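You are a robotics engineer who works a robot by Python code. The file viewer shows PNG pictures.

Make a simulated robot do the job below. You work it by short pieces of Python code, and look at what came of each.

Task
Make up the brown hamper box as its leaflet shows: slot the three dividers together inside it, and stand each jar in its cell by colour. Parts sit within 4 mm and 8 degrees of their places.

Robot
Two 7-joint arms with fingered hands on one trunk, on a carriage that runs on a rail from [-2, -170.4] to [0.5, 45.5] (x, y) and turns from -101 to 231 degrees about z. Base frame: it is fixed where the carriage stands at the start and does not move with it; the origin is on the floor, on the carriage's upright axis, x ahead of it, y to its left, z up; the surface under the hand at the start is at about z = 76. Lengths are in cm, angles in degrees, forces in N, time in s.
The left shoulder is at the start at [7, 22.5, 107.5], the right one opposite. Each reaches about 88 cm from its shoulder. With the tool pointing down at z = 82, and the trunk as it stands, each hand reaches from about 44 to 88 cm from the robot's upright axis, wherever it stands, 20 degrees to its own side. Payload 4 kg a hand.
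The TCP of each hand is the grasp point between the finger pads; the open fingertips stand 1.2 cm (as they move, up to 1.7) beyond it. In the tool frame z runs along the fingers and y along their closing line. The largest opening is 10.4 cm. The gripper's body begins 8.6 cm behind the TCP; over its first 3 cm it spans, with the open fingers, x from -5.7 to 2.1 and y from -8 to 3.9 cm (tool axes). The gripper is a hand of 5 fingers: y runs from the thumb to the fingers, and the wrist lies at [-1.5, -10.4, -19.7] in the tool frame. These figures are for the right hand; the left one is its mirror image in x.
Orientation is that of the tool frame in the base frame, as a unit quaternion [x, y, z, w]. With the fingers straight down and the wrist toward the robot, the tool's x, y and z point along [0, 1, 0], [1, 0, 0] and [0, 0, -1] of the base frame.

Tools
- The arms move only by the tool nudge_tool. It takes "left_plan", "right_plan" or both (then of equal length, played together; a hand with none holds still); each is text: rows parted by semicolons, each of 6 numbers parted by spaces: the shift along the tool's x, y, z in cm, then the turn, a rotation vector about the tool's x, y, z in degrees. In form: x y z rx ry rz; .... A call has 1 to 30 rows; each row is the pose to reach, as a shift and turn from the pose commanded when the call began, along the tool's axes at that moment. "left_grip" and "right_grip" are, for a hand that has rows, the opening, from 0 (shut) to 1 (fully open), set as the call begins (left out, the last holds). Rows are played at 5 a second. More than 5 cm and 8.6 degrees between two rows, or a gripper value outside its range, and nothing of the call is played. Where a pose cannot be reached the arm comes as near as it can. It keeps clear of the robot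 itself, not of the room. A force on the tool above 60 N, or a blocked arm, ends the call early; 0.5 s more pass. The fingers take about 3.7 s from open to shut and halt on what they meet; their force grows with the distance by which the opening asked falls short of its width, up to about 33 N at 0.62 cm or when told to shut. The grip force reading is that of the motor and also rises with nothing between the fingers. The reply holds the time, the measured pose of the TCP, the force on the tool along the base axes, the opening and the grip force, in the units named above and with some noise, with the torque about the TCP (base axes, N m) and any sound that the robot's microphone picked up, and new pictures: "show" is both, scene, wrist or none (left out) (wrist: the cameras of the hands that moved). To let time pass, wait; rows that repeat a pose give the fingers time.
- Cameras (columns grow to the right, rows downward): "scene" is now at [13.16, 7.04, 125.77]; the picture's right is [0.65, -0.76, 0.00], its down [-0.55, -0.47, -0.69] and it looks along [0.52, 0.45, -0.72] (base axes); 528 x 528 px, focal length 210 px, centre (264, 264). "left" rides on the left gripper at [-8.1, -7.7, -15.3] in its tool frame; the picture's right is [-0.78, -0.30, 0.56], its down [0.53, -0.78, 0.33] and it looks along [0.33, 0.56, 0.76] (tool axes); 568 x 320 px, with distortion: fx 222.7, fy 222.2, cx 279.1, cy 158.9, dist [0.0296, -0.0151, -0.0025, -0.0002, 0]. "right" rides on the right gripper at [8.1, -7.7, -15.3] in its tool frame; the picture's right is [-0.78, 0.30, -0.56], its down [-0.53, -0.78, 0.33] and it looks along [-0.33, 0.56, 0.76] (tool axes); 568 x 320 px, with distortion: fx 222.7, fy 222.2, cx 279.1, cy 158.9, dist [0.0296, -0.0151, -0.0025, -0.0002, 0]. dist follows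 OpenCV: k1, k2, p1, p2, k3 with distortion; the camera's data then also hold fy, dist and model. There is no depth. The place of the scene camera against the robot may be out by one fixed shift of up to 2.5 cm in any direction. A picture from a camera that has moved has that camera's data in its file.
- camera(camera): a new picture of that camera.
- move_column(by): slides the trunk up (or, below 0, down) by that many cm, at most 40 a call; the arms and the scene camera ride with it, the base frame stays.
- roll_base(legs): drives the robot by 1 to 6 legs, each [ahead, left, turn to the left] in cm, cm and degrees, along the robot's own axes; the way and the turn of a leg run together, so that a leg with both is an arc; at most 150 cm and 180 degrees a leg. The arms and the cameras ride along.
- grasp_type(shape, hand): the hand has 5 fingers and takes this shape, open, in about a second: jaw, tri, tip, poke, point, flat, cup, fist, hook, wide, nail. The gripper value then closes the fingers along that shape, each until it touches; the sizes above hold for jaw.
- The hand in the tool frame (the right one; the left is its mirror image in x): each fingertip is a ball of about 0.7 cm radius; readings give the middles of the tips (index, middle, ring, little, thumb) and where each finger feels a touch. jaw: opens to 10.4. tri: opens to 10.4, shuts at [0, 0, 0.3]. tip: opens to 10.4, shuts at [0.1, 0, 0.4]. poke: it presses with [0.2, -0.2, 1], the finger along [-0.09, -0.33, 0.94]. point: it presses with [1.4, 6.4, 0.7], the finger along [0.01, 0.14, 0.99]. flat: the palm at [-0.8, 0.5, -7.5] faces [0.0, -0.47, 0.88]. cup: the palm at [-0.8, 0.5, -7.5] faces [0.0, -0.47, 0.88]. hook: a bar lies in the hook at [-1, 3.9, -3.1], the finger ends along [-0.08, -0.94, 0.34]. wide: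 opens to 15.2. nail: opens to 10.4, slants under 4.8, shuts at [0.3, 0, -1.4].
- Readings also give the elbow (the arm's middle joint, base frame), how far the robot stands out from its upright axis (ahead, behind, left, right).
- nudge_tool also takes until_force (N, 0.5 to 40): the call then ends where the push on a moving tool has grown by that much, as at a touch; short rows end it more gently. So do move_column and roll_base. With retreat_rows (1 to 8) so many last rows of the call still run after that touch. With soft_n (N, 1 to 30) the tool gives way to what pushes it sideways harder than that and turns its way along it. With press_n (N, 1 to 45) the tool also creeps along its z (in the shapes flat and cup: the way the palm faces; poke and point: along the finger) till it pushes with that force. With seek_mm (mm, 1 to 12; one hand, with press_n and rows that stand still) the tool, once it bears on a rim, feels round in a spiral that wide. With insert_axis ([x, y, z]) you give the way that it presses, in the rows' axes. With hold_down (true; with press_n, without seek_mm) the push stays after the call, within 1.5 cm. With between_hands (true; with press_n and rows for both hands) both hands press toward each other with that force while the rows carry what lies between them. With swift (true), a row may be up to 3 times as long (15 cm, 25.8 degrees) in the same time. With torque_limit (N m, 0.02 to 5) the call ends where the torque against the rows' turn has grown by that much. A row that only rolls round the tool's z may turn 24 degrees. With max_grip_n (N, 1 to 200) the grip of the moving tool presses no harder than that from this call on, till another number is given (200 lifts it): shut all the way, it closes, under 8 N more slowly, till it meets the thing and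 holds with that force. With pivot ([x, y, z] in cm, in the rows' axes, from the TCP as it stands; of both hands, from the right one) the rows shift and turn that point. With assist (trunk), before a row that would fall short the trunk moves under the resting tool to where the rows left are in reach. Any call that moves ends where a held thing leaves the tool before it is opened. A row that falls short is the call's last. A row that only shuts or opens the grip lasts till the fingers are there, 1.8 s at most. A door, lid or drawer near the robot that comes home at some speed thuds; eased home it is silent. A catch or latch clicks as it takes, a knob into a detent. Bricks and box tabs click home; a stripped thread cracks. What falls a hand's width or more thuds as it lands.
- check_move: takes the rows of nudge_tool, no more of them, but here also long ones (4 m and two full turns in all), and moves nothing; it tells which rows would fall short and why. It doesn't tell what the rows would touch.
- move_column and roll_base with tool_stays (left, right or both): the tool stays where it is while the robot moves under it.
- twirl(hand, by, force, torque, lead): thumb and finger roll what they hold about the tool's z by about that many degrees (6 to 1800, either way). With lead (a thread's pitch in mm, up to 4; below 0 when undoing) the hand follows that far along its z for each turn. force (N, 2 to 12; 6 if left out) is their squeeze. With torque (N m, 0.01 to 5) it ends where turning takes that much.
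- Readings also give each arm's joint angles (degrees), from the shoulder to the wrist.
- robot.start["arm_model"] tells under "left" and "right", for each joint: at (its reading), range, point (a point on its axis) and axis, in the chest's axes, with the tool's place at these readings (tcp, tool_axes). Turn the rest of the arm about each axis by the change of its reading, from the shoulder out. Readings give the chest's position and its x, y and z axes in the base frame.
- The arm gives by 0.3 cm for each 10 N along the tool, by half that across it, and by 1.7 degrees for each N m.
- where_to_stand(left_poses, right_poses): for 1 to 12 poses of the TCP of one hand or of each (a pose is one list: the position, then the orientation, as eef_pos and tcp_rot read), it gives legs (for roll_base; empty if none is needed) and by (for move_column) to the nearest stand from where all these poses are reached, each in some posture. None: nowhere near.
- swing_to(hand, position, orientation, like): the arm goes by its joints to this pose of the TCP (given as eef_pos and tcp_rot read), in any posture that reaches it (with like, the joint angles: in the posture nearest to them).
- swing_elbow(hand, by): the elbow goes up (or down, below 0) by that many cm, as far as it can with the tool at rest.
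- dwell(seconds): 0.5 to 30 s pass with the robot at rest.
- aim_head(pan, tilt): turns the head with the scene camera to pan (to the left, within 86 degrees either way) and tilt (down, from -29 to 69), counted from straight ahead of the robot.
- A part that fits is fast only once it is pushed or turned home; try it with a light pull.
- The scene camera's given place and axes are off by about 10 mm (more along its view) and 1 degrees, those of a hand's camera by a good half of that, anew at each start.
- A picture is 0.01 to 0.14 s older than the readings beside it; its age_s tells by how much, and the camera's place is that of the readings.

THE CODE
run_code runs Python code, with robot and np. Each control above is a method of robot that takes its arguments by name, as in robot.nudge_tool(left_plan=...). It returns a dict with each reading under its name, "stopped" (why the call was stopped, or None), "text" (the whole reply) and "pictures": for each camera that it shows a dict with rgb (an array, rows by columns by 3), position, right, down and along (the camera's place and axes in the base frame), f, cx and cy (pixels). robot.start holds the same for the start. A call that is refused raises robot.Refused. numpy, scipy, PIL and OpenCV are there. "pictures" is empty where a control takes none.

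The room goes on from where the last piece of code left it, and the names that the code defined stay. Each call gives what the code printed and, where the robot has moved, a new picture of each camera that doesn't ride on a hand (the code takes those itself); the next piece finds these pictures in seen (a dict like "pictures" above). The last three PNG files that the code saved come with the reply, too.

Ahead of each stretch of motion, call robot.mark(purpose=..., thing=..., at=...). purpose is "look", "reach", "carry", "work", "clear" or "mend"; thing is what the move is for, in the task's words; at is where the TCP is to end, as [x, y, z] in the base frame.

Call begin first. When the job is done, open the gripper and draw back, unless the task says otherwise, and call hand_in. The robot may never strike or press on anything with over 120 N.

Request:
begin()

```text
The code runs in /workdir/runs/start0.
time: 0.0
left_eef_pos: [38.73, 44.43, 101.7]
left_tcp_rot: [0.708, 0.706, 0.001, -0.001]
left_wrist_force: [-0.1, -0.3, 0.3]
left_torque: [0.03, 0.0, 0.02]
left_gripper_width: 10.37
left_gripper_force: 0.1
left_shape: jaw
left_fingertips: [[-0.58, 5.82, 0.32], [1.13, 5.93, 0.35], [2.83, 6.01, -0.06], [4.26, 5.79, -1.91], [-0.04, -5.95, 0.26]]
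left_joint angles: [-11.2, 74.4, 52.2, 124.0, 83.1, -98.1, 21.5]
left_elbow: [6.76, 55.52, 99.84]
right_eef_pos: [55.21, 4.73, 109.58]
right_tcp_rot: [0.706, 0.708, 0.0, -0.001]
right_wrist_force: [-0.9, -0.9, -0.5]
right_torque: [-0.01, -0.01, 0.01]
right_gripper_width: 10.36
right_gripper_force: 0.0
right_shape: jaw
right_fingertips: [[0.47, 5.84, 0.28], [-1.11, 5.92, 0.42], [-2.86, 5.84, -0.01], [-4.31, 5.76, -1.85], [0.02, -5.88, 0.24]]
right_joint angles: [119.1, 11.5, -88.8, 87.0, -97.5, 89.2, -104.5]
right_elbow: [36.56, -27.28, 124.03]
trunk travel left (down, up): [-57.0, 37.0]
robot x, y, heading: [0.23, -0.03, -0.2]
stands out: [62.8, 22.8, 67.7, 192.6]
chest position: [0.1, 0.13, 107.46]
chest axes: [[1.0, 0.0, 0.0], [0.0, 1.0, 0.0], [0.0, 0.0, 1.0]]
head pan, tilt: [40.8, 46.5]
at 0 s; pictures: scene
```

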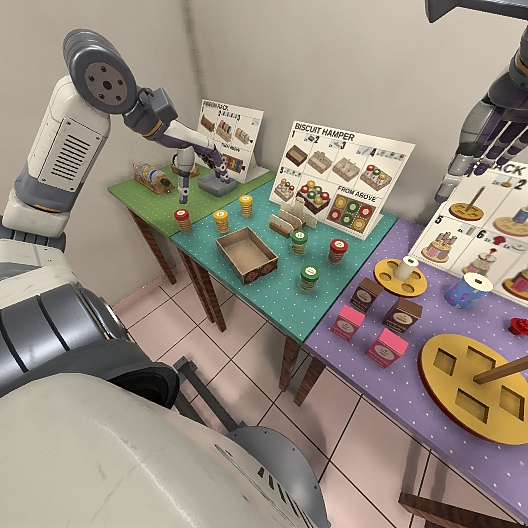

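```python
from PIL import Image
import cv2, json
print(robot.start.keys())
print(robot.start['text'])
print(robot.start['arm_model'])
p=robot.start['pictures']['scene']
print({k:v for k,v in p.items() if k!='rgb'})
def save(rgb,name,box=None,s=1):
    im=Image.fromarray(np.asarray(rgb).astype(np.uint8))
    if box: im=im.crop(box)
    im=im.resize((int(im.width*s),int(im.height*s)),Image.LANCZOS)
    im.save(name)
save(p['rgb'],'a.png',(160,110,430,350),4)
r=robot.camera(camera='left'); pl=r['pictures']['left']
print({k:v for k,v in pl.items() if k!='rgb'})
save(pl['rgb'],'l.png',None,2)
r=robot.camera(camera='right'); pr=r['pictures']['right']
save(pr['rgb'],'r.png',None,2)
```

```text
dict_keys(['stopped', 'text', 'time', 'left_eef_pos', 'left_tcp_rot', 'left_wrist_force', 'left_torque', 'left_gripper_width', 'left_gripper_force', 'left_shape', 'left_fingertips', 'left_joint angles', 'left_elbow', 'right_eef_pos', 'right_tcp_rot', 'right_wrist_force', 'right_torque', 'right_gripper_width', 'right_gripper_force', 'right_shape', 'right_fingertips', 'right_joint angles', 'right_elbow', 'trunk travel left (down, up)', 'robot x, y, heading', 'stands out', 'chest position', 'chest axes', 'head pan, tilt', 'pictures', 'arm_model'])
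time: 0.0
left_eef_pos: [38.73, 44.43, 101.7]
left_tcp_rot: [0.708, 0.706, 0.001, -0.001]
left_wrist_force: [-0.1, -0.3, 0.3]
left_torque: [0.03, 0.0, 0.02]
left_gripper_width: 10.37
left_gripper_force: 0.1
left_shape: jaw
left_fingertips: [[-0.58, 5.82, 0.32], [1.13, 5.93, 0.35], [2.83, 6.01, -0.06], [4.26, 5.79, -1.91], [-0.04, -5.95, 0.26]]
left_joint angles: [-11.2, 74.4, 52.2, 124.0, 83.1, -98.1, 21.5]
left_elbow: [6.76, 55.52, 99.84]
right_eef_pos: [55.21, 4.73, 109.58]
right_tcp_rot: [0.706, 0.708, 0.0, -0.001]
right_wrist_force: [-0.9, -0.9, -0.5]
right_torque: [-0.01, -0.01, 0.01]
right_gripper_width: 10.36
right_gripper_force: 0.0
right_shape: jaw
right_fingertips: [[0.47, 5.84, 0.28], [-1.11, 5.92, 0.42], [-2.86, 5.84, -0.01], [-4.31, 5.76, -1.85], [0.02, -5.88, 0.24]]
right_joint angles: [119.1, 11.5, -88.8, 87.0, -97.5, 89.2, -104.5]
right_elbow: [36.56, -27.28, 124.03]
trunk travel left (down, up): [-57.0, 37.0]
robot x, y, heading: [0.23, -0.03, -0.2]
stands out: [62.8, 22.8, 67.7, 192.6]
chest position: [0.1, 0.13, 107.46]
chest axes: [[1.0, 0.0, 0.0], [0.0, 1.0, 0.0], [0.0, 0.0, 1.0]]
head pan, tilt: [40.8, 46.5]
{'left': {'at': [-11.24, 74.43, 52.22, 124.02, 83.05, -98.12, 21.48], 'range': [[-66.0, 170.0], [-23.0, 147.0], [-147.0, 147.0], [2.0, 144.0], [-164.0, 164.0], [-115.0, 115.0], [-172.0, 172.0]], 'point': [[7.0, 15.5, 0.0], [7.0, 22.5, 0.0], [6.46, 32.33, -2.69], [6.72, 55.68, -7.7], [14.13, 53.79, -0.6], [28.28, 45.89, 13.92], [31.59, 45.89, 9.53]], 'axis': [[0.0, -1.0, 0.0], [0.9808, 0.0, -0.1949], [0.0523, -0.9633, 0.2633], [0.6602, -0.1645, -0.7329], [-0.6503, 0.3631, -0.6673], [-0.2932, -0.9303, -0.2204], [-0.6019, 0.0005, 0.7985]], 'slides': [False, False, False, False, False, False, False], 'tcp': [38.73, 44.38, -5.8], 'tool_axes': [[0.0009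, 1.0, 0.0], [1.0, -0.0009, 0.0002], [0.0002, 0.0, -1.0]]}, 'right': {'at': [119.15, 11.47, -88.81, 87.05, -97.54, 89.17, -104.48], 'range': [[-66.0, 170.0], [-23.0, 147.0], [-147.0, 147.0], [2.0, 144.0], [-164.0, 164.0], [-115.0, 115.0], [-172.0, 172.0]], 'point': [[7.0, -15.5, 0.0], [7.0, -22.5, 0.0], [15.73, -24.53, 4.87], [36.43, -27.3, 16.46], [40.24, -17.89, 18.83], [44.76, 3.18, 21.87], [48.06, 3.19, 17.47]], 'axis': [[0.0, -1.0, 0.0], [0.4871, 0.0, -0.8734], [0.8559, -0.1989, 0.4774], [-0.4906, -0.0204, 0.8711], [0.2074, 0.9683, 0.1395], [-0.7746, 0.2496, -0.5811], [0.6004, 0.0015, -0.7997]], 'slides': [False, False, False, False, False, False, False], 'tcp': [55.16, 4.71, 2.13], 'tool_axes': [[-0.0012, 1.0, 0.001], [1.0, 0.0012, -0.0017], [-0.0017, 0.001, -1.0]]}}
{'position': array([ 13.16,   7.04, 125.77]), 'right': array([ 0.6538, -0.7566,  0.    ]), 'down': array([-0.5486, -0.4741, -0.6887]), 'along': array([ 0.5211,  0.4503, -0.725 ]), 'f': 209.5, 'cx': 264.0, 'cy': 264.0, 'age_s': 0.044}
{'position': array([ 30.98,  36.28, 116.96]), 'right': array([-0.2953, -0.7763, -0.5569]), 'down': array([-0.778 ,  0.5337, -0.3315]), 'along': array([ 0.5546,  0.3354, -0.7615]), 'f': 222.7, 'cx': 279.1, 'cy': 158.9, 'fy': 222.2, 'dist': array([ 0.0296, -0.0151, -0.0025, -0.0002,  0.    ]), 'model': 'radial', 'age_s': 0.022}
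at 0 s; pictures: a.png, l.png, r.png
```

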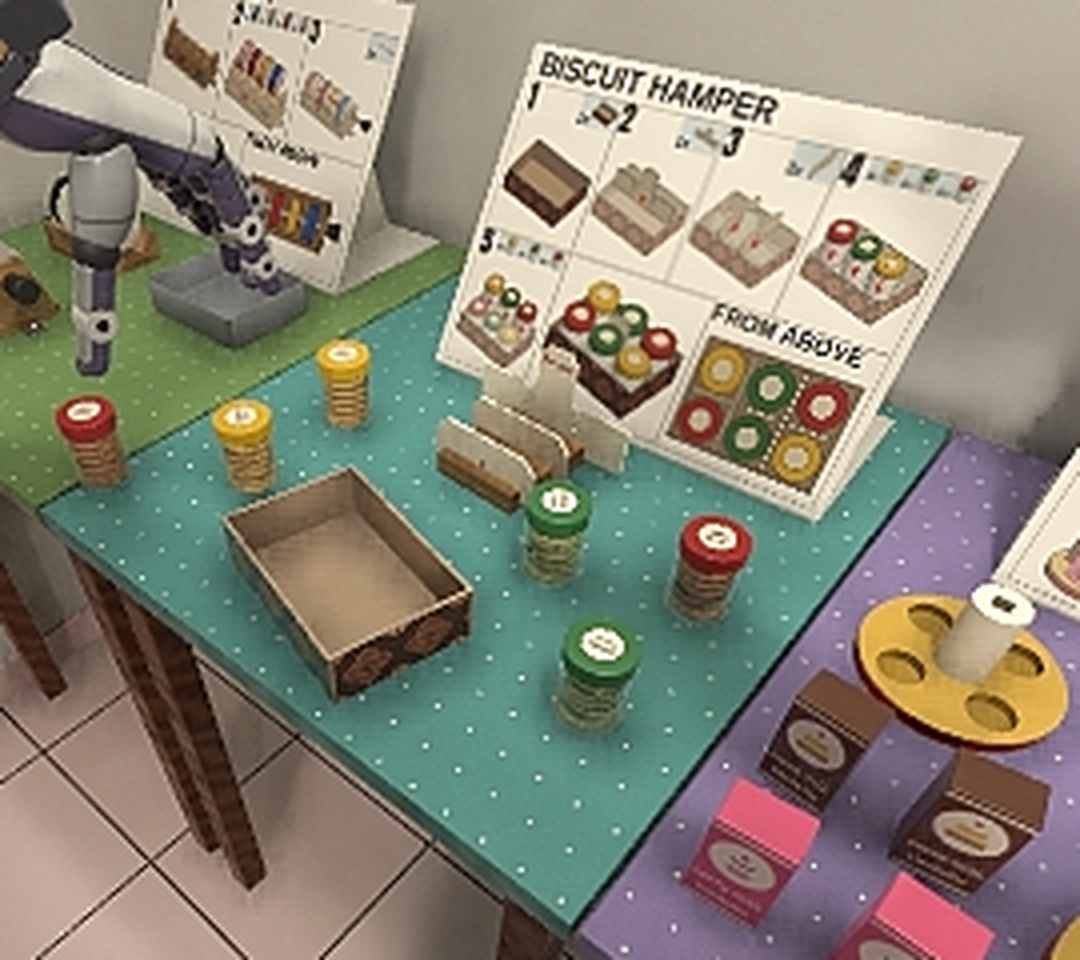

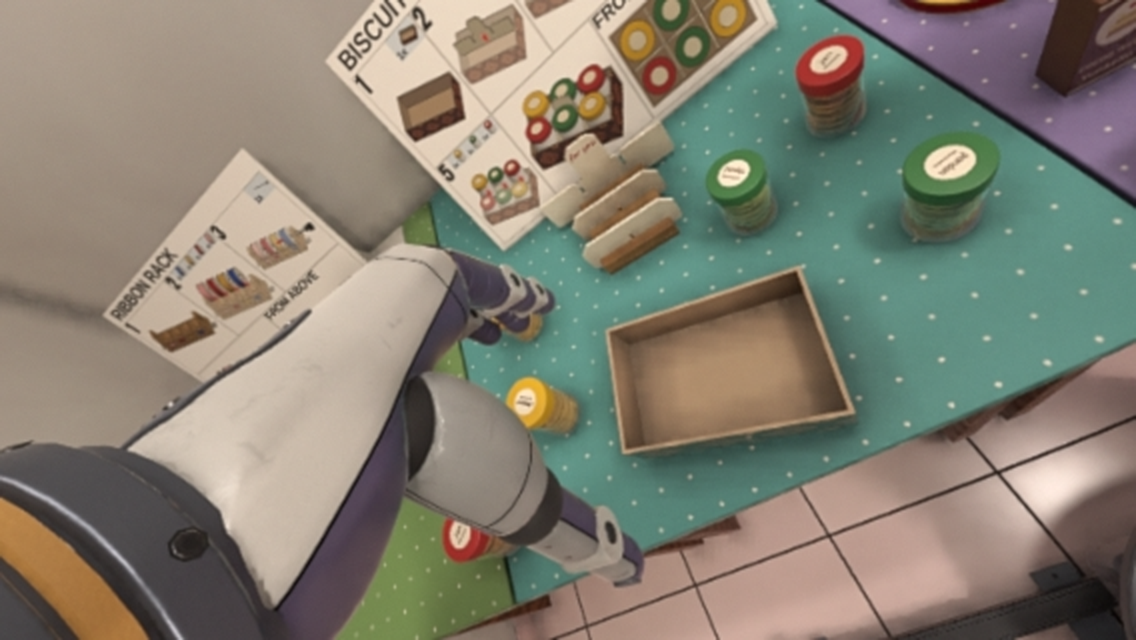

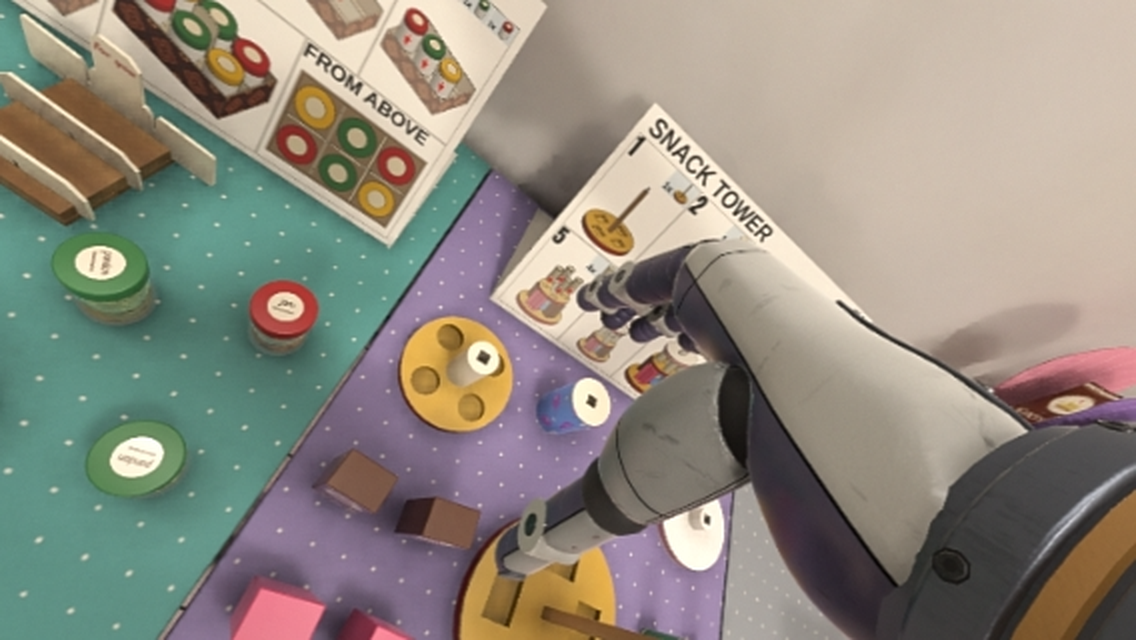

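```python
from scipy.spatial.transform import Rotation as Rot
from scipy.optimize import least_squares
def grab(cam,n=6):
    ps=[robot.camera(camera=cam)['pictures'][cam] for _ in range(n)]
    p=dict(ps[-1]); p['rgb']=np.mean([q['rgb'].astype(float) for q in ps],0)
    for k in ['position','right','down','along']:
        p[k]=np.mean([q[k] for q in ps],0)
    return p
def KD(p):
    K=np.array([[p['f'],0,p['cx']],[0,p.get('fy',p['f']),p['cy']],[0,0,1.]])
    return K,np.array(p.get('dist',np.zeros(5)),float)
def RM(p): return np.array([p['right'],p['down'],p['along']],float)
def ray(p,uv):
    K,D=KD(p)
    xy=cv2.undistortPoints(np.array(uv,float).reshape(-1,1,2),K,D).reshape(-1,2)
    d=np.c_[xy,np.ones(len(xy))]@RM(p)
    d/=np.linalg.norm(d,axis=1)[:,None]
    return d if np.ndim(uv)>1 else d[0]
def onz(p,uv,z):
    d=np.atleast_2d(ray(p,uv)); o=np.array(p['position'])
    P=o+d*((z-o[2])/d[:,2])[:,None]
    return P if np.ndim(uv)>1 else P[0]
def proj(p,P):
    K,D=KD(p)
    Q=(np.atleast_2d(P)-p['position'])@RM(p).T
    x=Q[:,0]/Q[:,2]; y=Q[:,1]/Q[:,2]; r2=x*x+y*y
    k1,k2,p1,p2,k3=D
    c=1+k1*r2+k2*r2**2+k3*r2**3
    xd=x*c+2*p1*x*y+p2*(r2+2*x*x); yd=y*c+p1*(r2+2*y*y)+2*p2*x*y
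    uv=np.c_[K[0,0]*xd+K[0,2],K[1,1]*yd+K[1,2]]
    return uv if np.ndim(P)>1 else uv[0]
def tri(obs):
    A=np.zeros((3,3));b=np.zeros(3)
    for p,uv in obs:
        d=ray(p,uv);M=np.eye(3)-np.outer(d,d);A+=M;b+=M@p['position']
    X=np.linalg.solve(A,b)
    return X,[np.round(proj(p,X)-uv,1) for p,uv in obs]
from PIL import ImageDraw
def zoom(p,box,s,name,step=10,pts=None,lines=None):
    im=Image.fromarray(np.clip(p['rgb'],0,255).astype(np.uint8)).crop(box)
    im=im.resize((im.width*s,im.height*s),Image.BICUBIC)
    d=ImageDraw.Draw(im)
    f=lambda u,v:((u-box[0]+0.5)*s,(v-box[1]+0.5)*s)
    for u in range(-(-box[0]//step)*step,box[2],step):
        x,_=f(u,0); d.line([x,0,x,6],fill=(255,255,0)); d.text((x-8,8),str(u),fill=(255,255,0))
        for v in range(-(-box[1]//step)*step,box[3],step):
            x,y=f(u,v); d.point([(x,y),(x+1,y),(x,y+1),(x-1,y),(x,y-1)],fill=(0,0,255))
    for v in range(-(-box[1]//step)*step,box[3],step):
        _,y=f(0,v); d.line([0,y,6,y],fill=(255,255,0)); d.text((8,y-5),str(v),fill=(255,255,0))
    if pts is not None:
        for u,v in pts:
            x,y=f(u,v); d.ellipse([x-2,y-2,x+2,y+2],outline=(255,0,255))
    if lines is not None:
        for L in lines:
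            d.line([f(u,v) for u,v in L],fill=(255,0,255))
    im.save(name)
S0=grab('scene',10);L0=grab('left',10);R0=grab('right',10)
np.set_printoptions(precision=2,suppress=True)
src=np.float32([[160+535/4,110+43/4],[160+1024/4,110+137/4],[160+815/4,110+520/4],[160+437/4,110+358/4]])-0.5
H=cv2.getPerspectiveTransform(src,np.float32([[0,0],[1200,0],[1200,900],[0,900]]))
save(np.clip(cv2.warpPerspective(S0['rgb'],H,(1200,900),flags=cv2.INTER_CUBIC),0,255),'a.png')
zoom(L0,(160,0,400,150),5,'l.png')
zoom(R0,(0,0,280,180),4,'r.png')
```

```text
at 0 s; pictures: a.png, l.png, r.png
```

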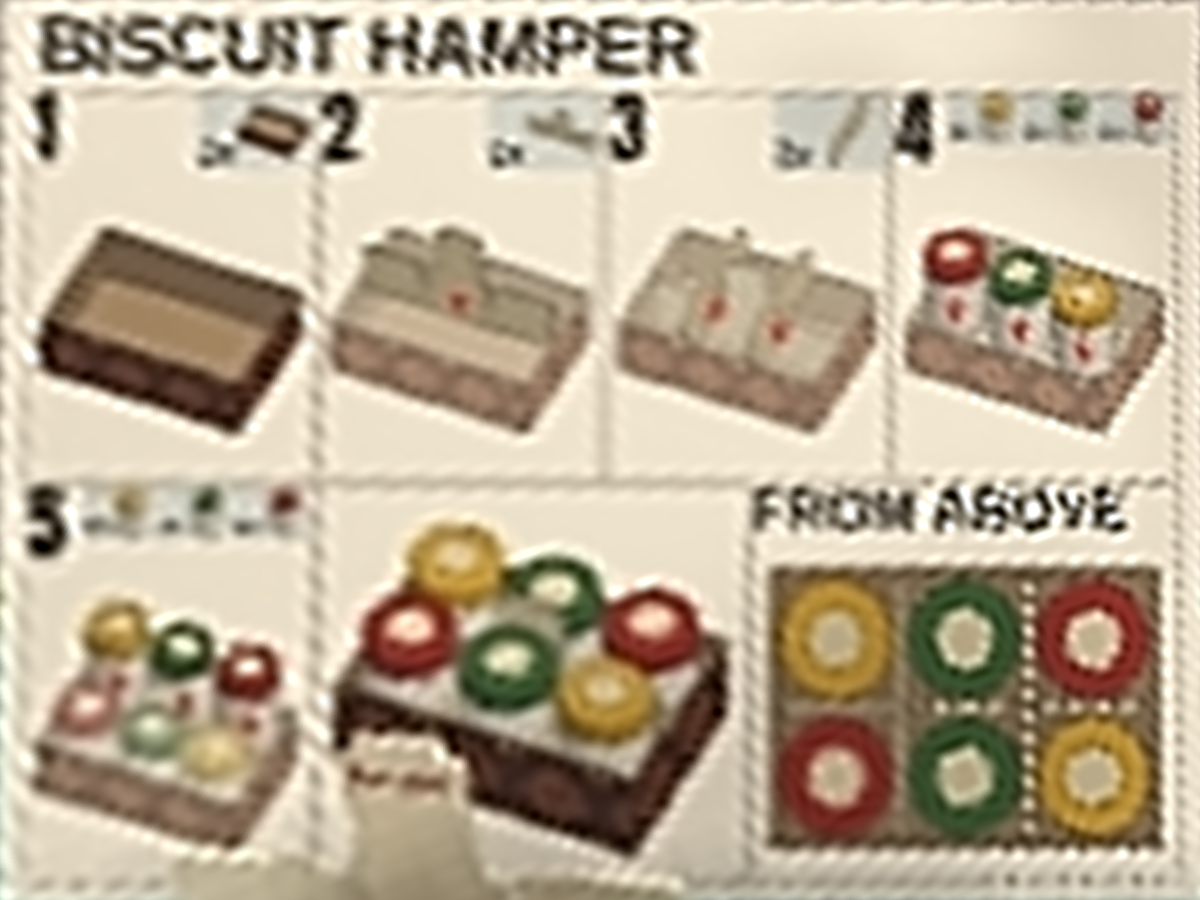

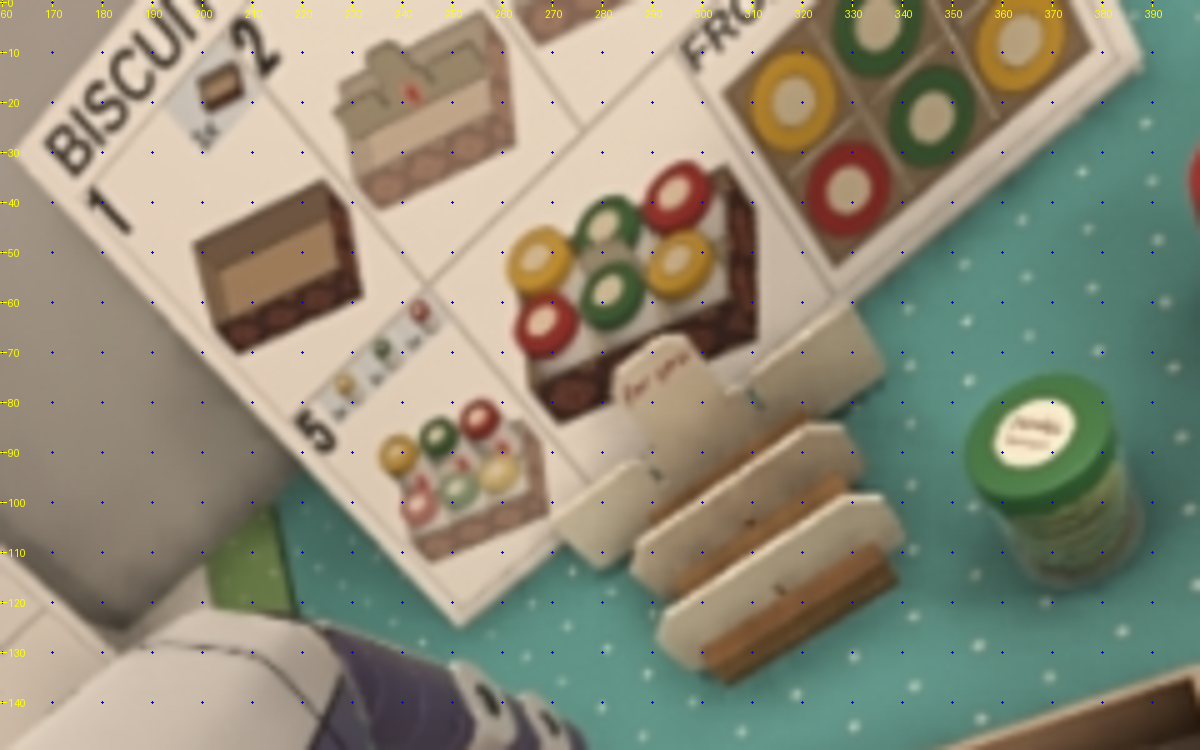

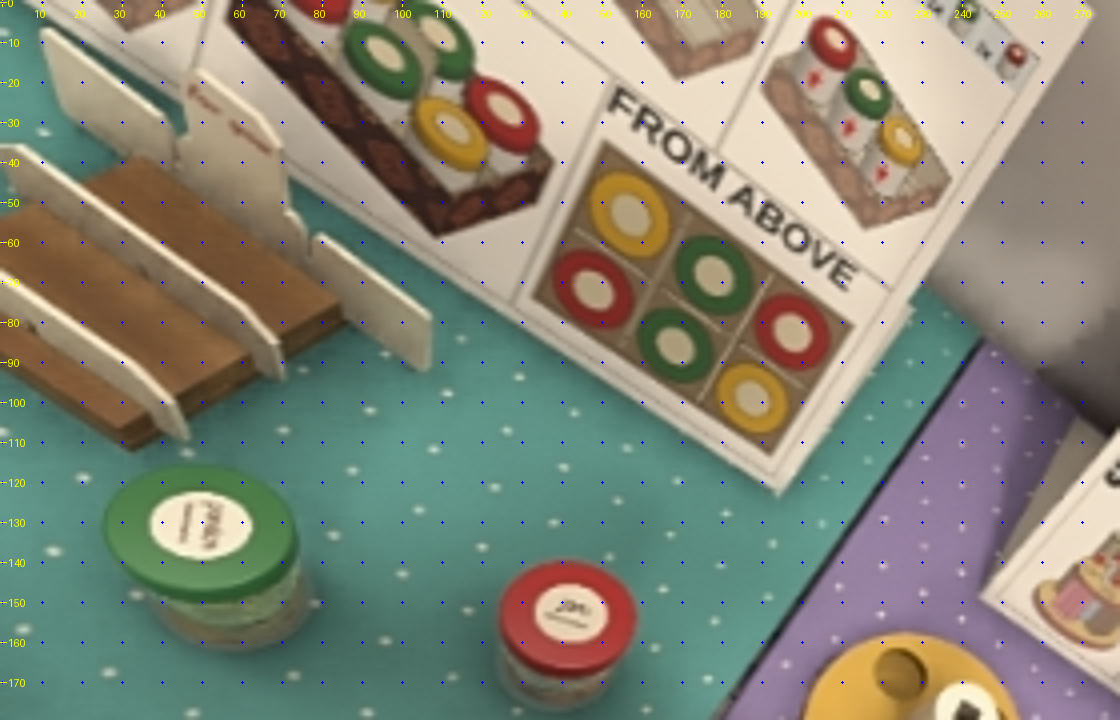

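```python
zoom(L0,(290,120,440,240),8,'l.png')
zoom(S0,(205,185,335,295),9,'a.png')
zoom(L0,(260,50,360,145),11,'r.png')
```

```text
at 0 s; pictures: l.png, a.png, r.png
```

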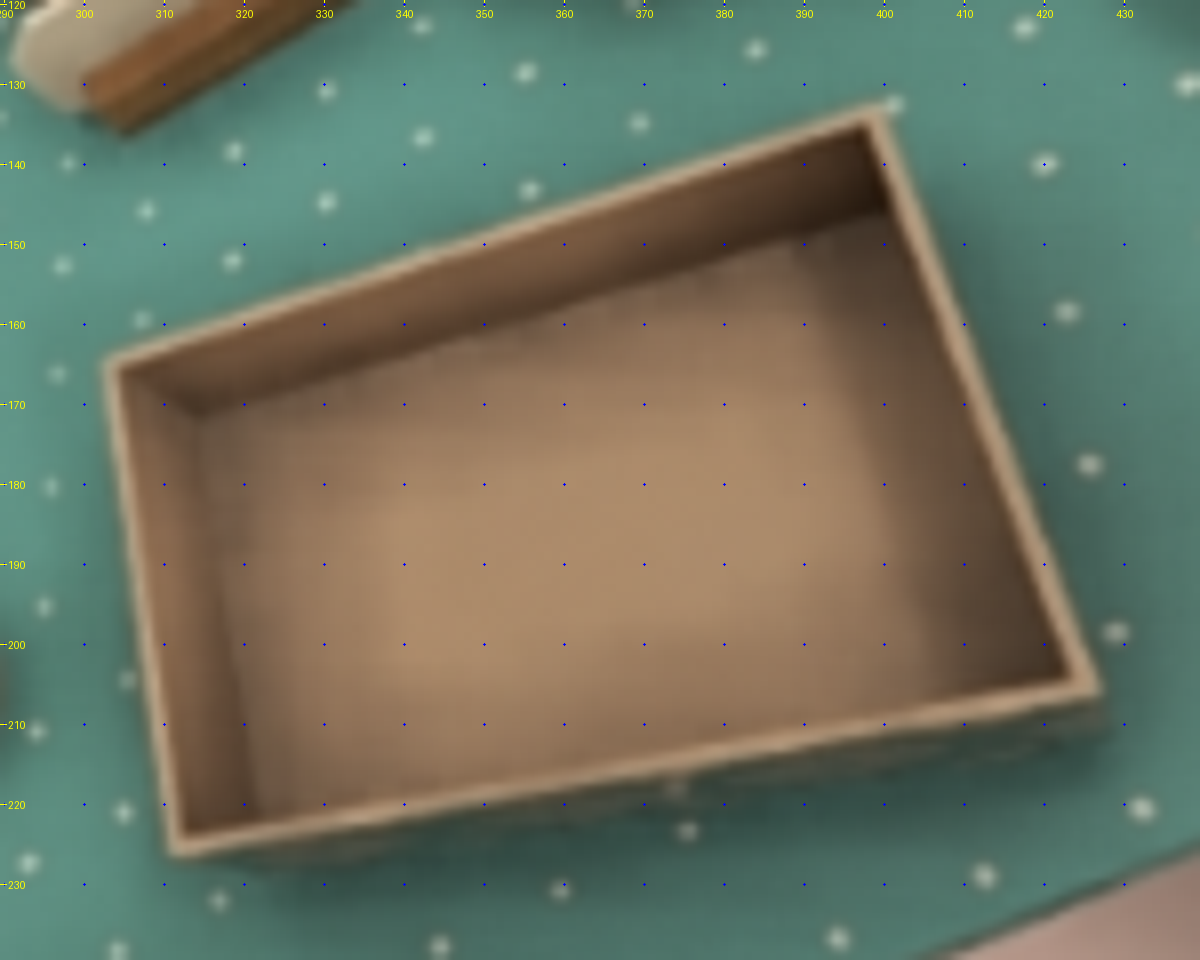

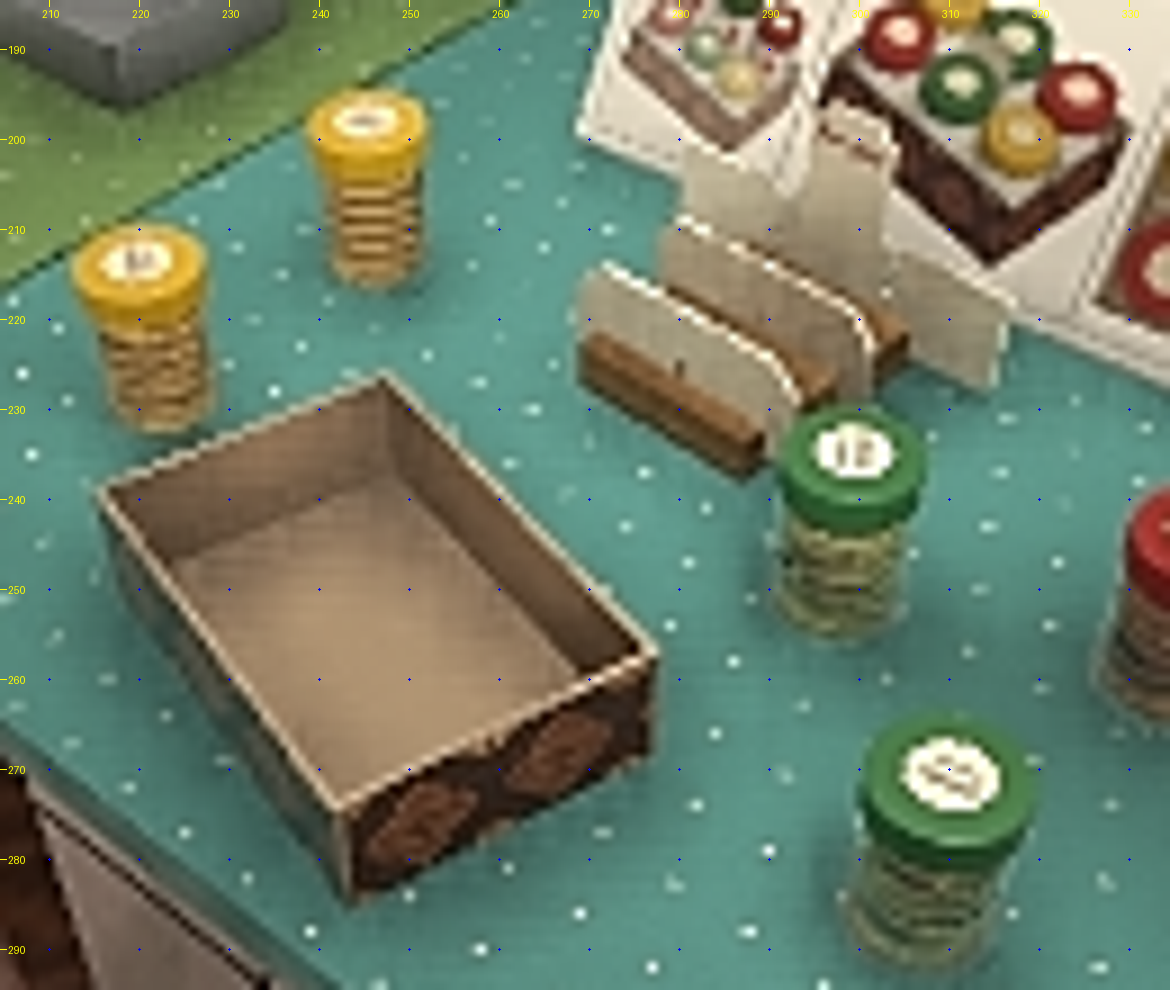

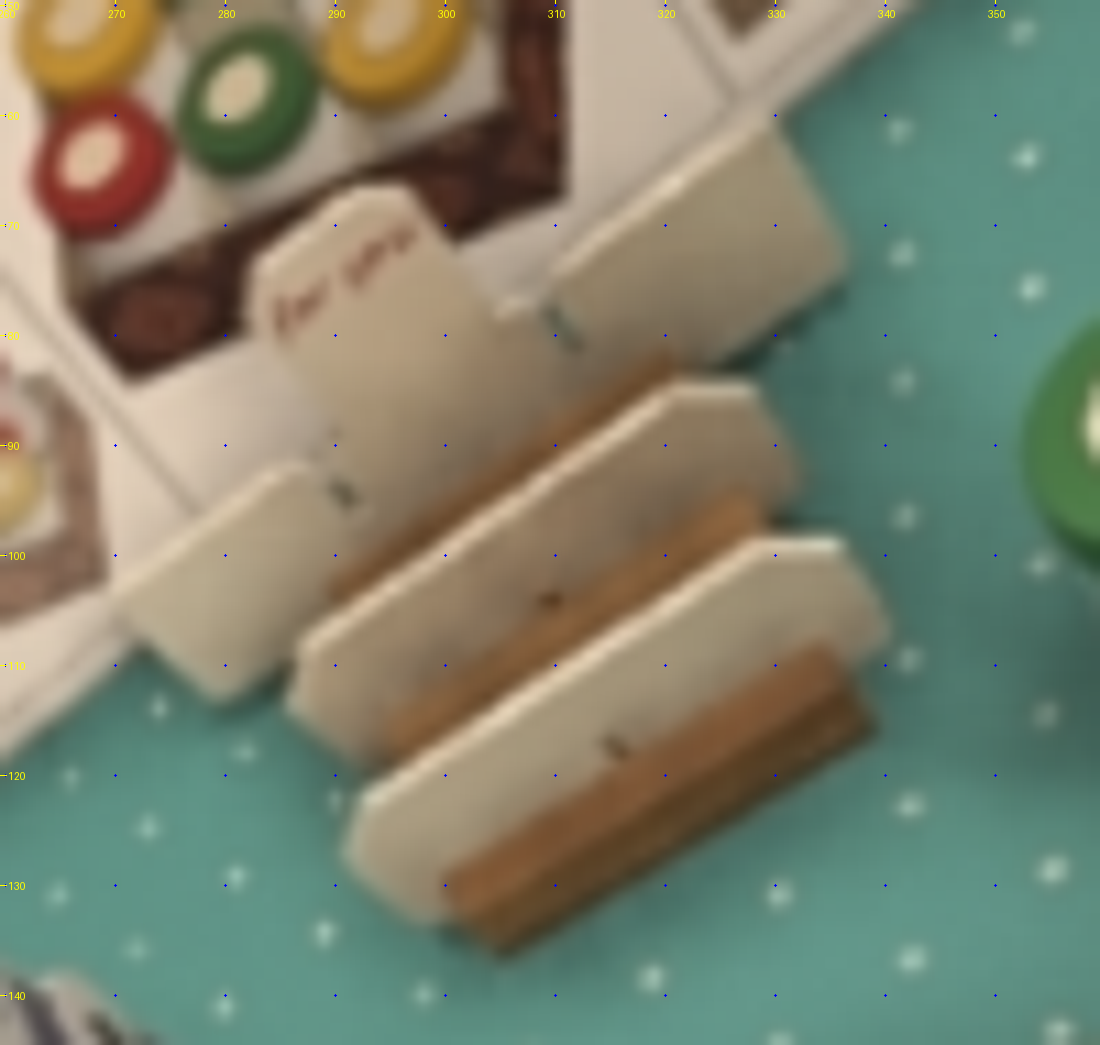

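```python
boxL=[(303.5,165),(399,133.8),(425.3,205.3),(311.3,225.2)]
boxS=[(247.3,226.3),(277.3,257),(241.9,274.3),(215.3,239.2)]
for a,b in zip(boxL,boxS): print(tri([(L0,a),(S0,b)]))
print('jars')
print(tri([(L0,(366.5,86)),(S0,(299.3,234.7)),(R0,(49.8,130.7))]))
print(tri([(L0,(415,29)),(S0,(338.8,243.7)),(R0,(142.3,152.6))]))
print(tri([(L0,(474.5,80.7)),(S0,(310,270.7)),(R0,(68,228))]))
print(tri([(L0,(366.5,86)),(R0,(49.8,130.7))]))
print(tri([(L0,(415,29)),(R0,(142.3,152.6))]))
print(tri([(L0,(474.5,80.7)),(R0,(68,228))]))
print('long')
print(tri([(L0,(329.3,60.3)),(R0,(107.2,78))]))
print(tri([(L0,(336.5,73.5)),(R0,(106.5,92))]))
print(tri([(L0,(270,104)),(R0,(10.5,7))]))
def topview(p,z,x0,x1,y0,y1,s):
    xs=np.arange(x1,x0,-1/s); ys=np.arange(y1,y0,-1/s)
    X,Y=np.meshgrid(xs,ys,indexing='ij')
    P=np.c_[X.ravel(),Y.ravel(),np.full(X.size,z)]
    uv=proj(p,P).astype(np.float32)
    Q=(P-p['position'])@RM(p).T
    bad=(Q[:,2]<=0)|(np.hypot(Q[:,0],Q[:,1])/Q[:,2]>1.7)
    uv[bad]=-100
    return cv2.remap(p['rgb'].astype(np.float32),uv[:,0].reshape(X.shape),uv[:,1].reshape(X.shape),cv2.INTER_CUBIC)
def topsave(p,z,x0,x1,y0,y1,s,name,step=5):
    im=Image.fromarray(np.clip(topview(p,z,x0,x1,y0,y1,s),0,255).astype(np.uint8)); d=ImageDraw.Draw(im)
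    for x in np.arange(np.ceil(x0/step)*step,x1,step):
        d.text((2,(x1-x)*s-5),'%g'%x,fill=(255,255,0))
        for y in np.arange(np.ceil(y0/step)*step,y1,step):
            u,v=(y1-y)*s,(x1-x)*s; d.line([u-3,v,u+3,v],fill=(0,0,255)); d.line([u,v-3,u,v+3],fill=(0,0,255))
    for y in np.arange(np.ceil(y0/step)*step,y1,step): d.text(((y1-y)*s-5,2),'%g'%y,fill=(255,255,0))
    im.save(name)
for p,n in [(L0,'l'),(R0,'r'),(S0,'a')]: topsave(p,76,25,90,5,85,13,n+'.png')
```

```text
(array([49.62, 45.81, 86.69]), [array([-0.3, -2.3]), array([-1.1,  0.6])])
(array([46.78, 31.67, 84.51]), [array([-0.5, -3.1]), array([-1.3,  0.9])])
(array([36.43, 34.7 , 84.33]), [array([0. , 0.4]), array([ 0.2, -0.1])])
(array([39.96, 48.84, 86.28]), [array([-0.1,  1.2]), array([ 0.6, -0.2])])
jars
(array([58.21, 30.76, 84.4 ]), [array([-2.5, -5.8]), array([2.3, 4.9]), array([-15.1,  -4.6])])
(array([61.98, 19.88, 84.59]), [array([-1.3, -8.1]), array([1.4, 4.9]), array([-9.2, -3.5])])
(array([48.35, 20.79, 84.17]), [array([-1.9, -6.1]), array([2.3, 4.1]), array([-13. ,  -1.6])])
(array([59.48, 30.52, 81.13]), [array([-0.1, -0. ]), array([0. , 0.1])])
(array([63.43, 19.02, 81.24]), [array([0.2, 0. ]), array([-0. , -0.1])])
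(array([48.78, 19.98, 81.53]), [array([0.1, 0. ]), array([-0. , -0.1])])
long
(array([74.1 , 32.44, 78.41]), [array([0.4, 0.1]), array([-0.1, -0.5])])
(array([73.81, 32.52, 73.87]), [array([0.5, 0.1]), array([-0.1, -0.6])])
(array([75.75, 50.17, 78.08]), [array([0.2, 0.1]), array([-0.2, -0.4])])
at 0 s; pictures: l.png, r.png, a.png
```

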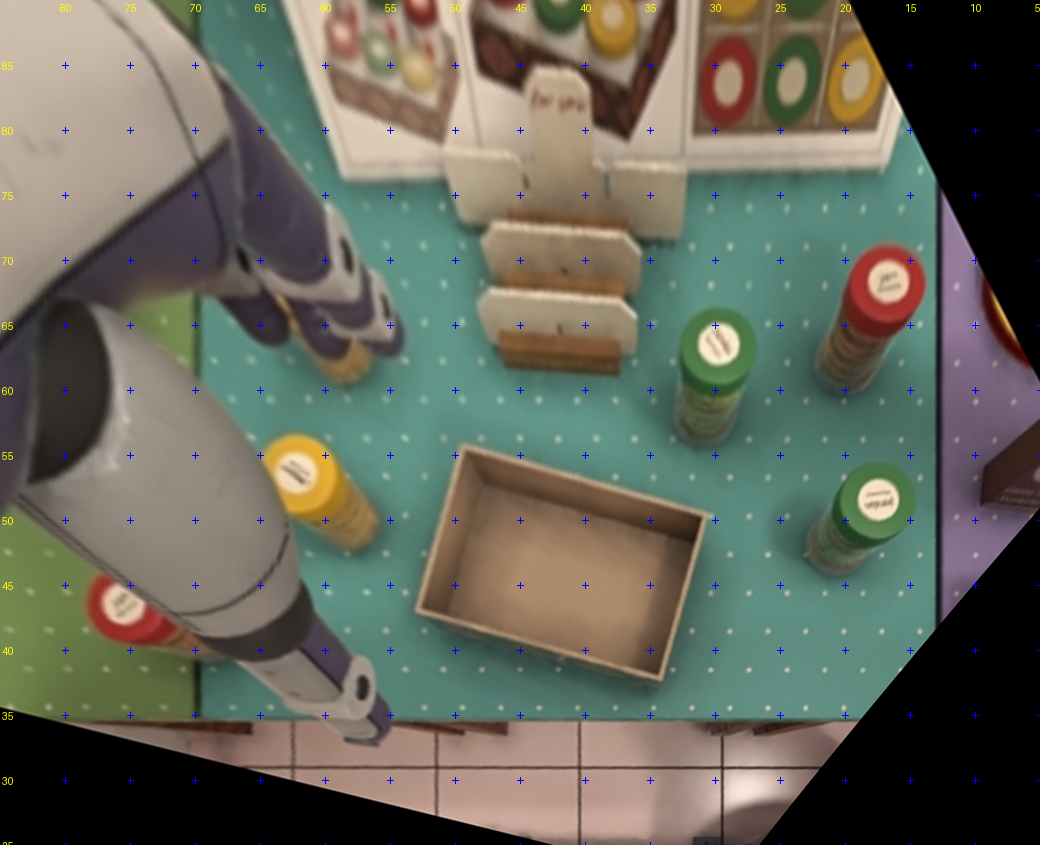

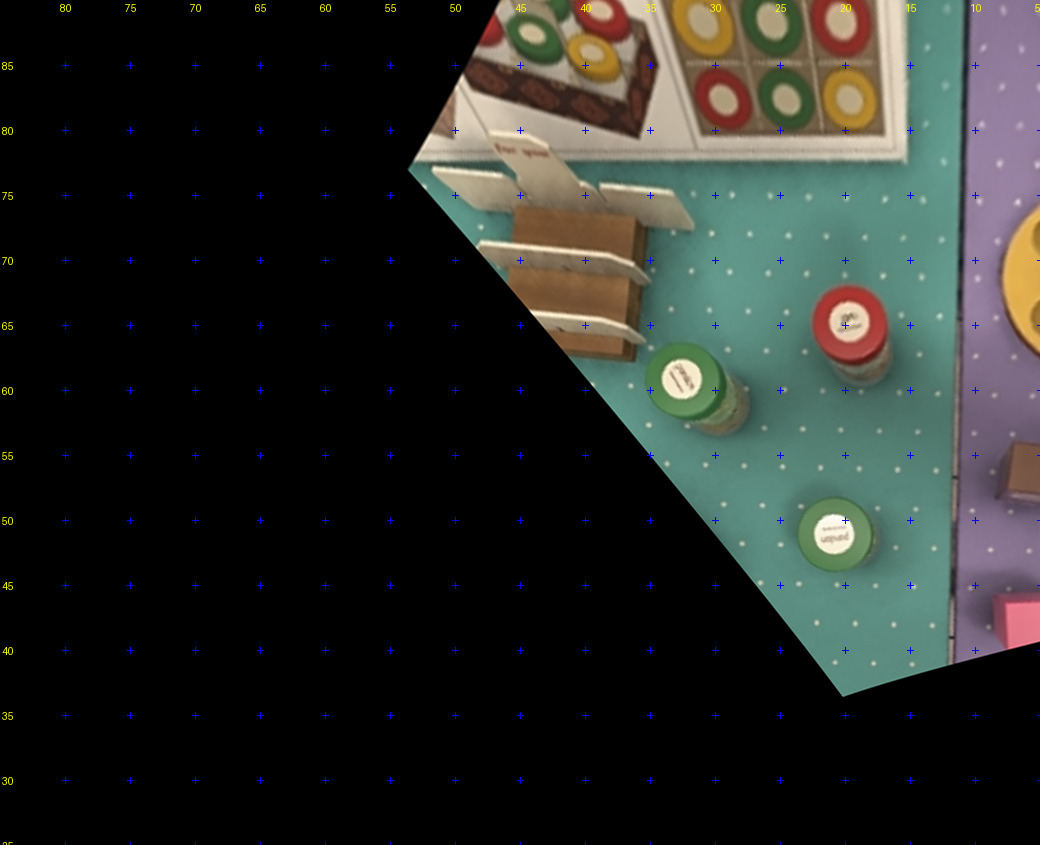

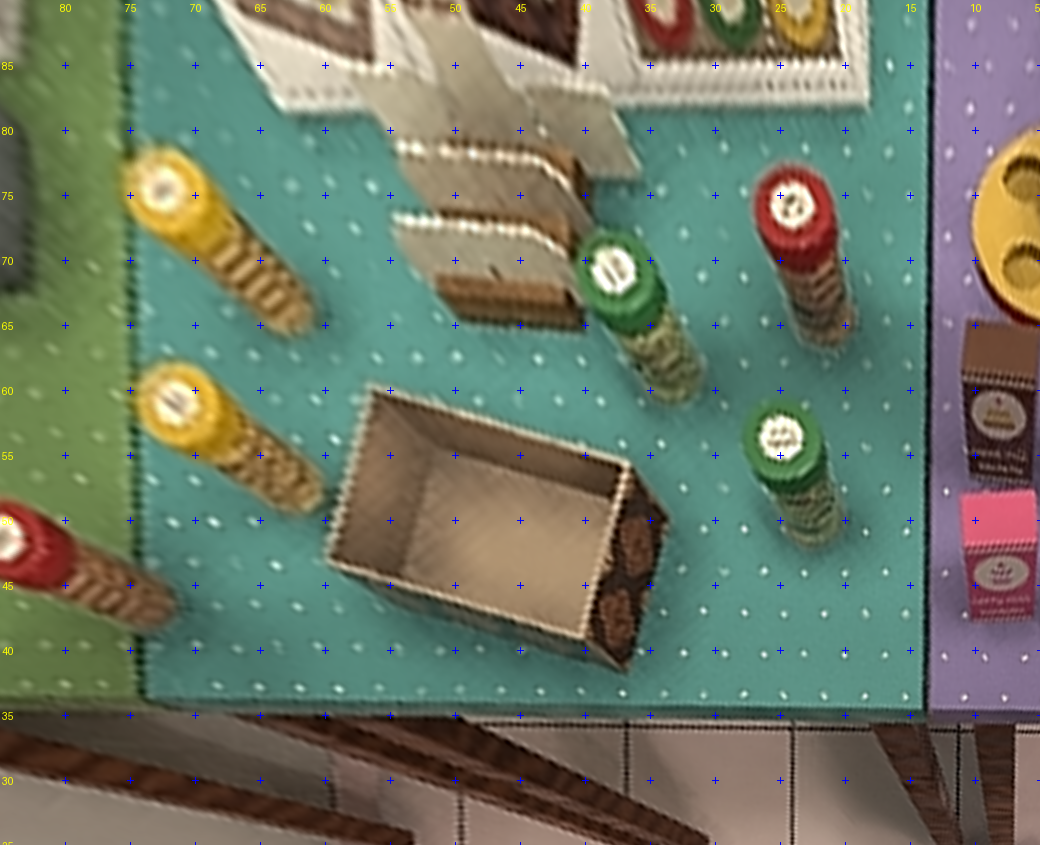

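```python
from scipy import ndimage as ndi
def dots(p,thr=12):
    im=p['rgb'].astype(np.float32)
    med=cv2.medianBlur(np.clip(im,0,255).astype(np.uint8),11).astype(np.float32)
    teal=(med[...,1]>med[...,0]*1.18)&(med[...,2]>med[...,0]*1.1)&(med[...,1]>med[...,2])
    teal=ndi.binary_erosion(teal,iterations=3)
    d=ndi.gaussian_filter(im[...,0]-med[...,0],0.7)
    mx=(d==ndi.maximum_filter(d,7))&(d>thr)&teal
    out=[]
    for v,u in zip(*np.nonzero(mx)):
        if u<5 or v<5 or u>im.shape[1]-6 or v>im.shape[0]-6: continue
        w=np.clip(d[v-4:v+5,u-4:u+5]-0.3*d[v,u],0,None)
        lab,_=ndi.label(w>0); w=w*(lab==lab[4,4])
        if w[0].any() or w[-1].any() or w[:,0].any() or w[:,-1].any(): continue
        g=np.arange(-4,5)
        out.append((u+(w.sum(0)@g)/w.sum(),v+(w.sum(1)@g)/w.sum()))
    return np.array(out)
for p in (L0,R0,S0): p['dots']=dots(p); print(len(p['dots']))
P=onz(L0,L0['dots'],76)
o=np.lexsort((P[:,1],np.round((P[:,0]-35.6)/2.95)))
print(P[o][:70,:2].tolist().__repr__()[:0]); 
for k in range(14):
    m=np.round((P[:,0]-35.6)/2.95)==k
    if m.any(): print(k,P[m,0].mean().round(2),np.sort(P[m,1]).round(2))
zoom(L0,(200,0,568,320),3,'l.png',step=50,pts=L0['dots'])
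zoom(R0,(0,0,280,320),3,'r.png',step=50,pts=R0['dots'])
zoom(S0,(160,160,410,350),4,'a.png',step=50,pts=S0['dots'])
```

```text
127
79
112

0 35.59 [20.13 23.05 25.96 28.88 31.81 34.76 37.69 40.61 43.56 46.5  49.45 52.4
 64.21 67.14]
1 38.51 [18.66 21.59 24.48 27.42 30.36 42.08 45.02 47.96 50.93 53.85]
2 41.49 [14.27 17.2  20.13 23.05 25.96 28.89 31.81 52.38 55.35 58.3 ]
3 44.42 [15.74 18.65 21.58 24.48 27.42 30.36 53.88 56.84 59.76]
4 47.38 [14.27 17.19 25.95 28.87 55.32 61.23]
5 50.34 [24.48 27.41 53.86]
6 53.34 [14.26 23.04 25.96 28.87 31.8  34.77 52.37 55.35]
7 56.27 [15.72 18.66 21.58 24.47 27.42 33.31 36.23 39.16 42.1  45.03 50.9  53.88
 56.85]
8 59.26 [14.27 17.2  23.04 25.95 34.75 37.69 40.63 43.57 46.55 49.48 52.43 55.37
 58.3  61.31 64.24 67.13]
9 62.26 [15.71 24.48 33.29 48.03 50.98 53.91 62.78 65.72 68.58]
10 65.17 [14.27 23.03 25.95 34.72 49.51 52.39]
11 68.14 [21.6  24.47 27.43 30.34 33.27 50.89 53.88]
12 71.08 [20.12 23.02 25.94 28.87 31.78 49.5  52.46 55.33]
13 74.03 [15.71 18.64 21.56 24.5  27.38 30.39 51.04 53.84]
at 0 s; pictures: l.png, r.png, a.png
```

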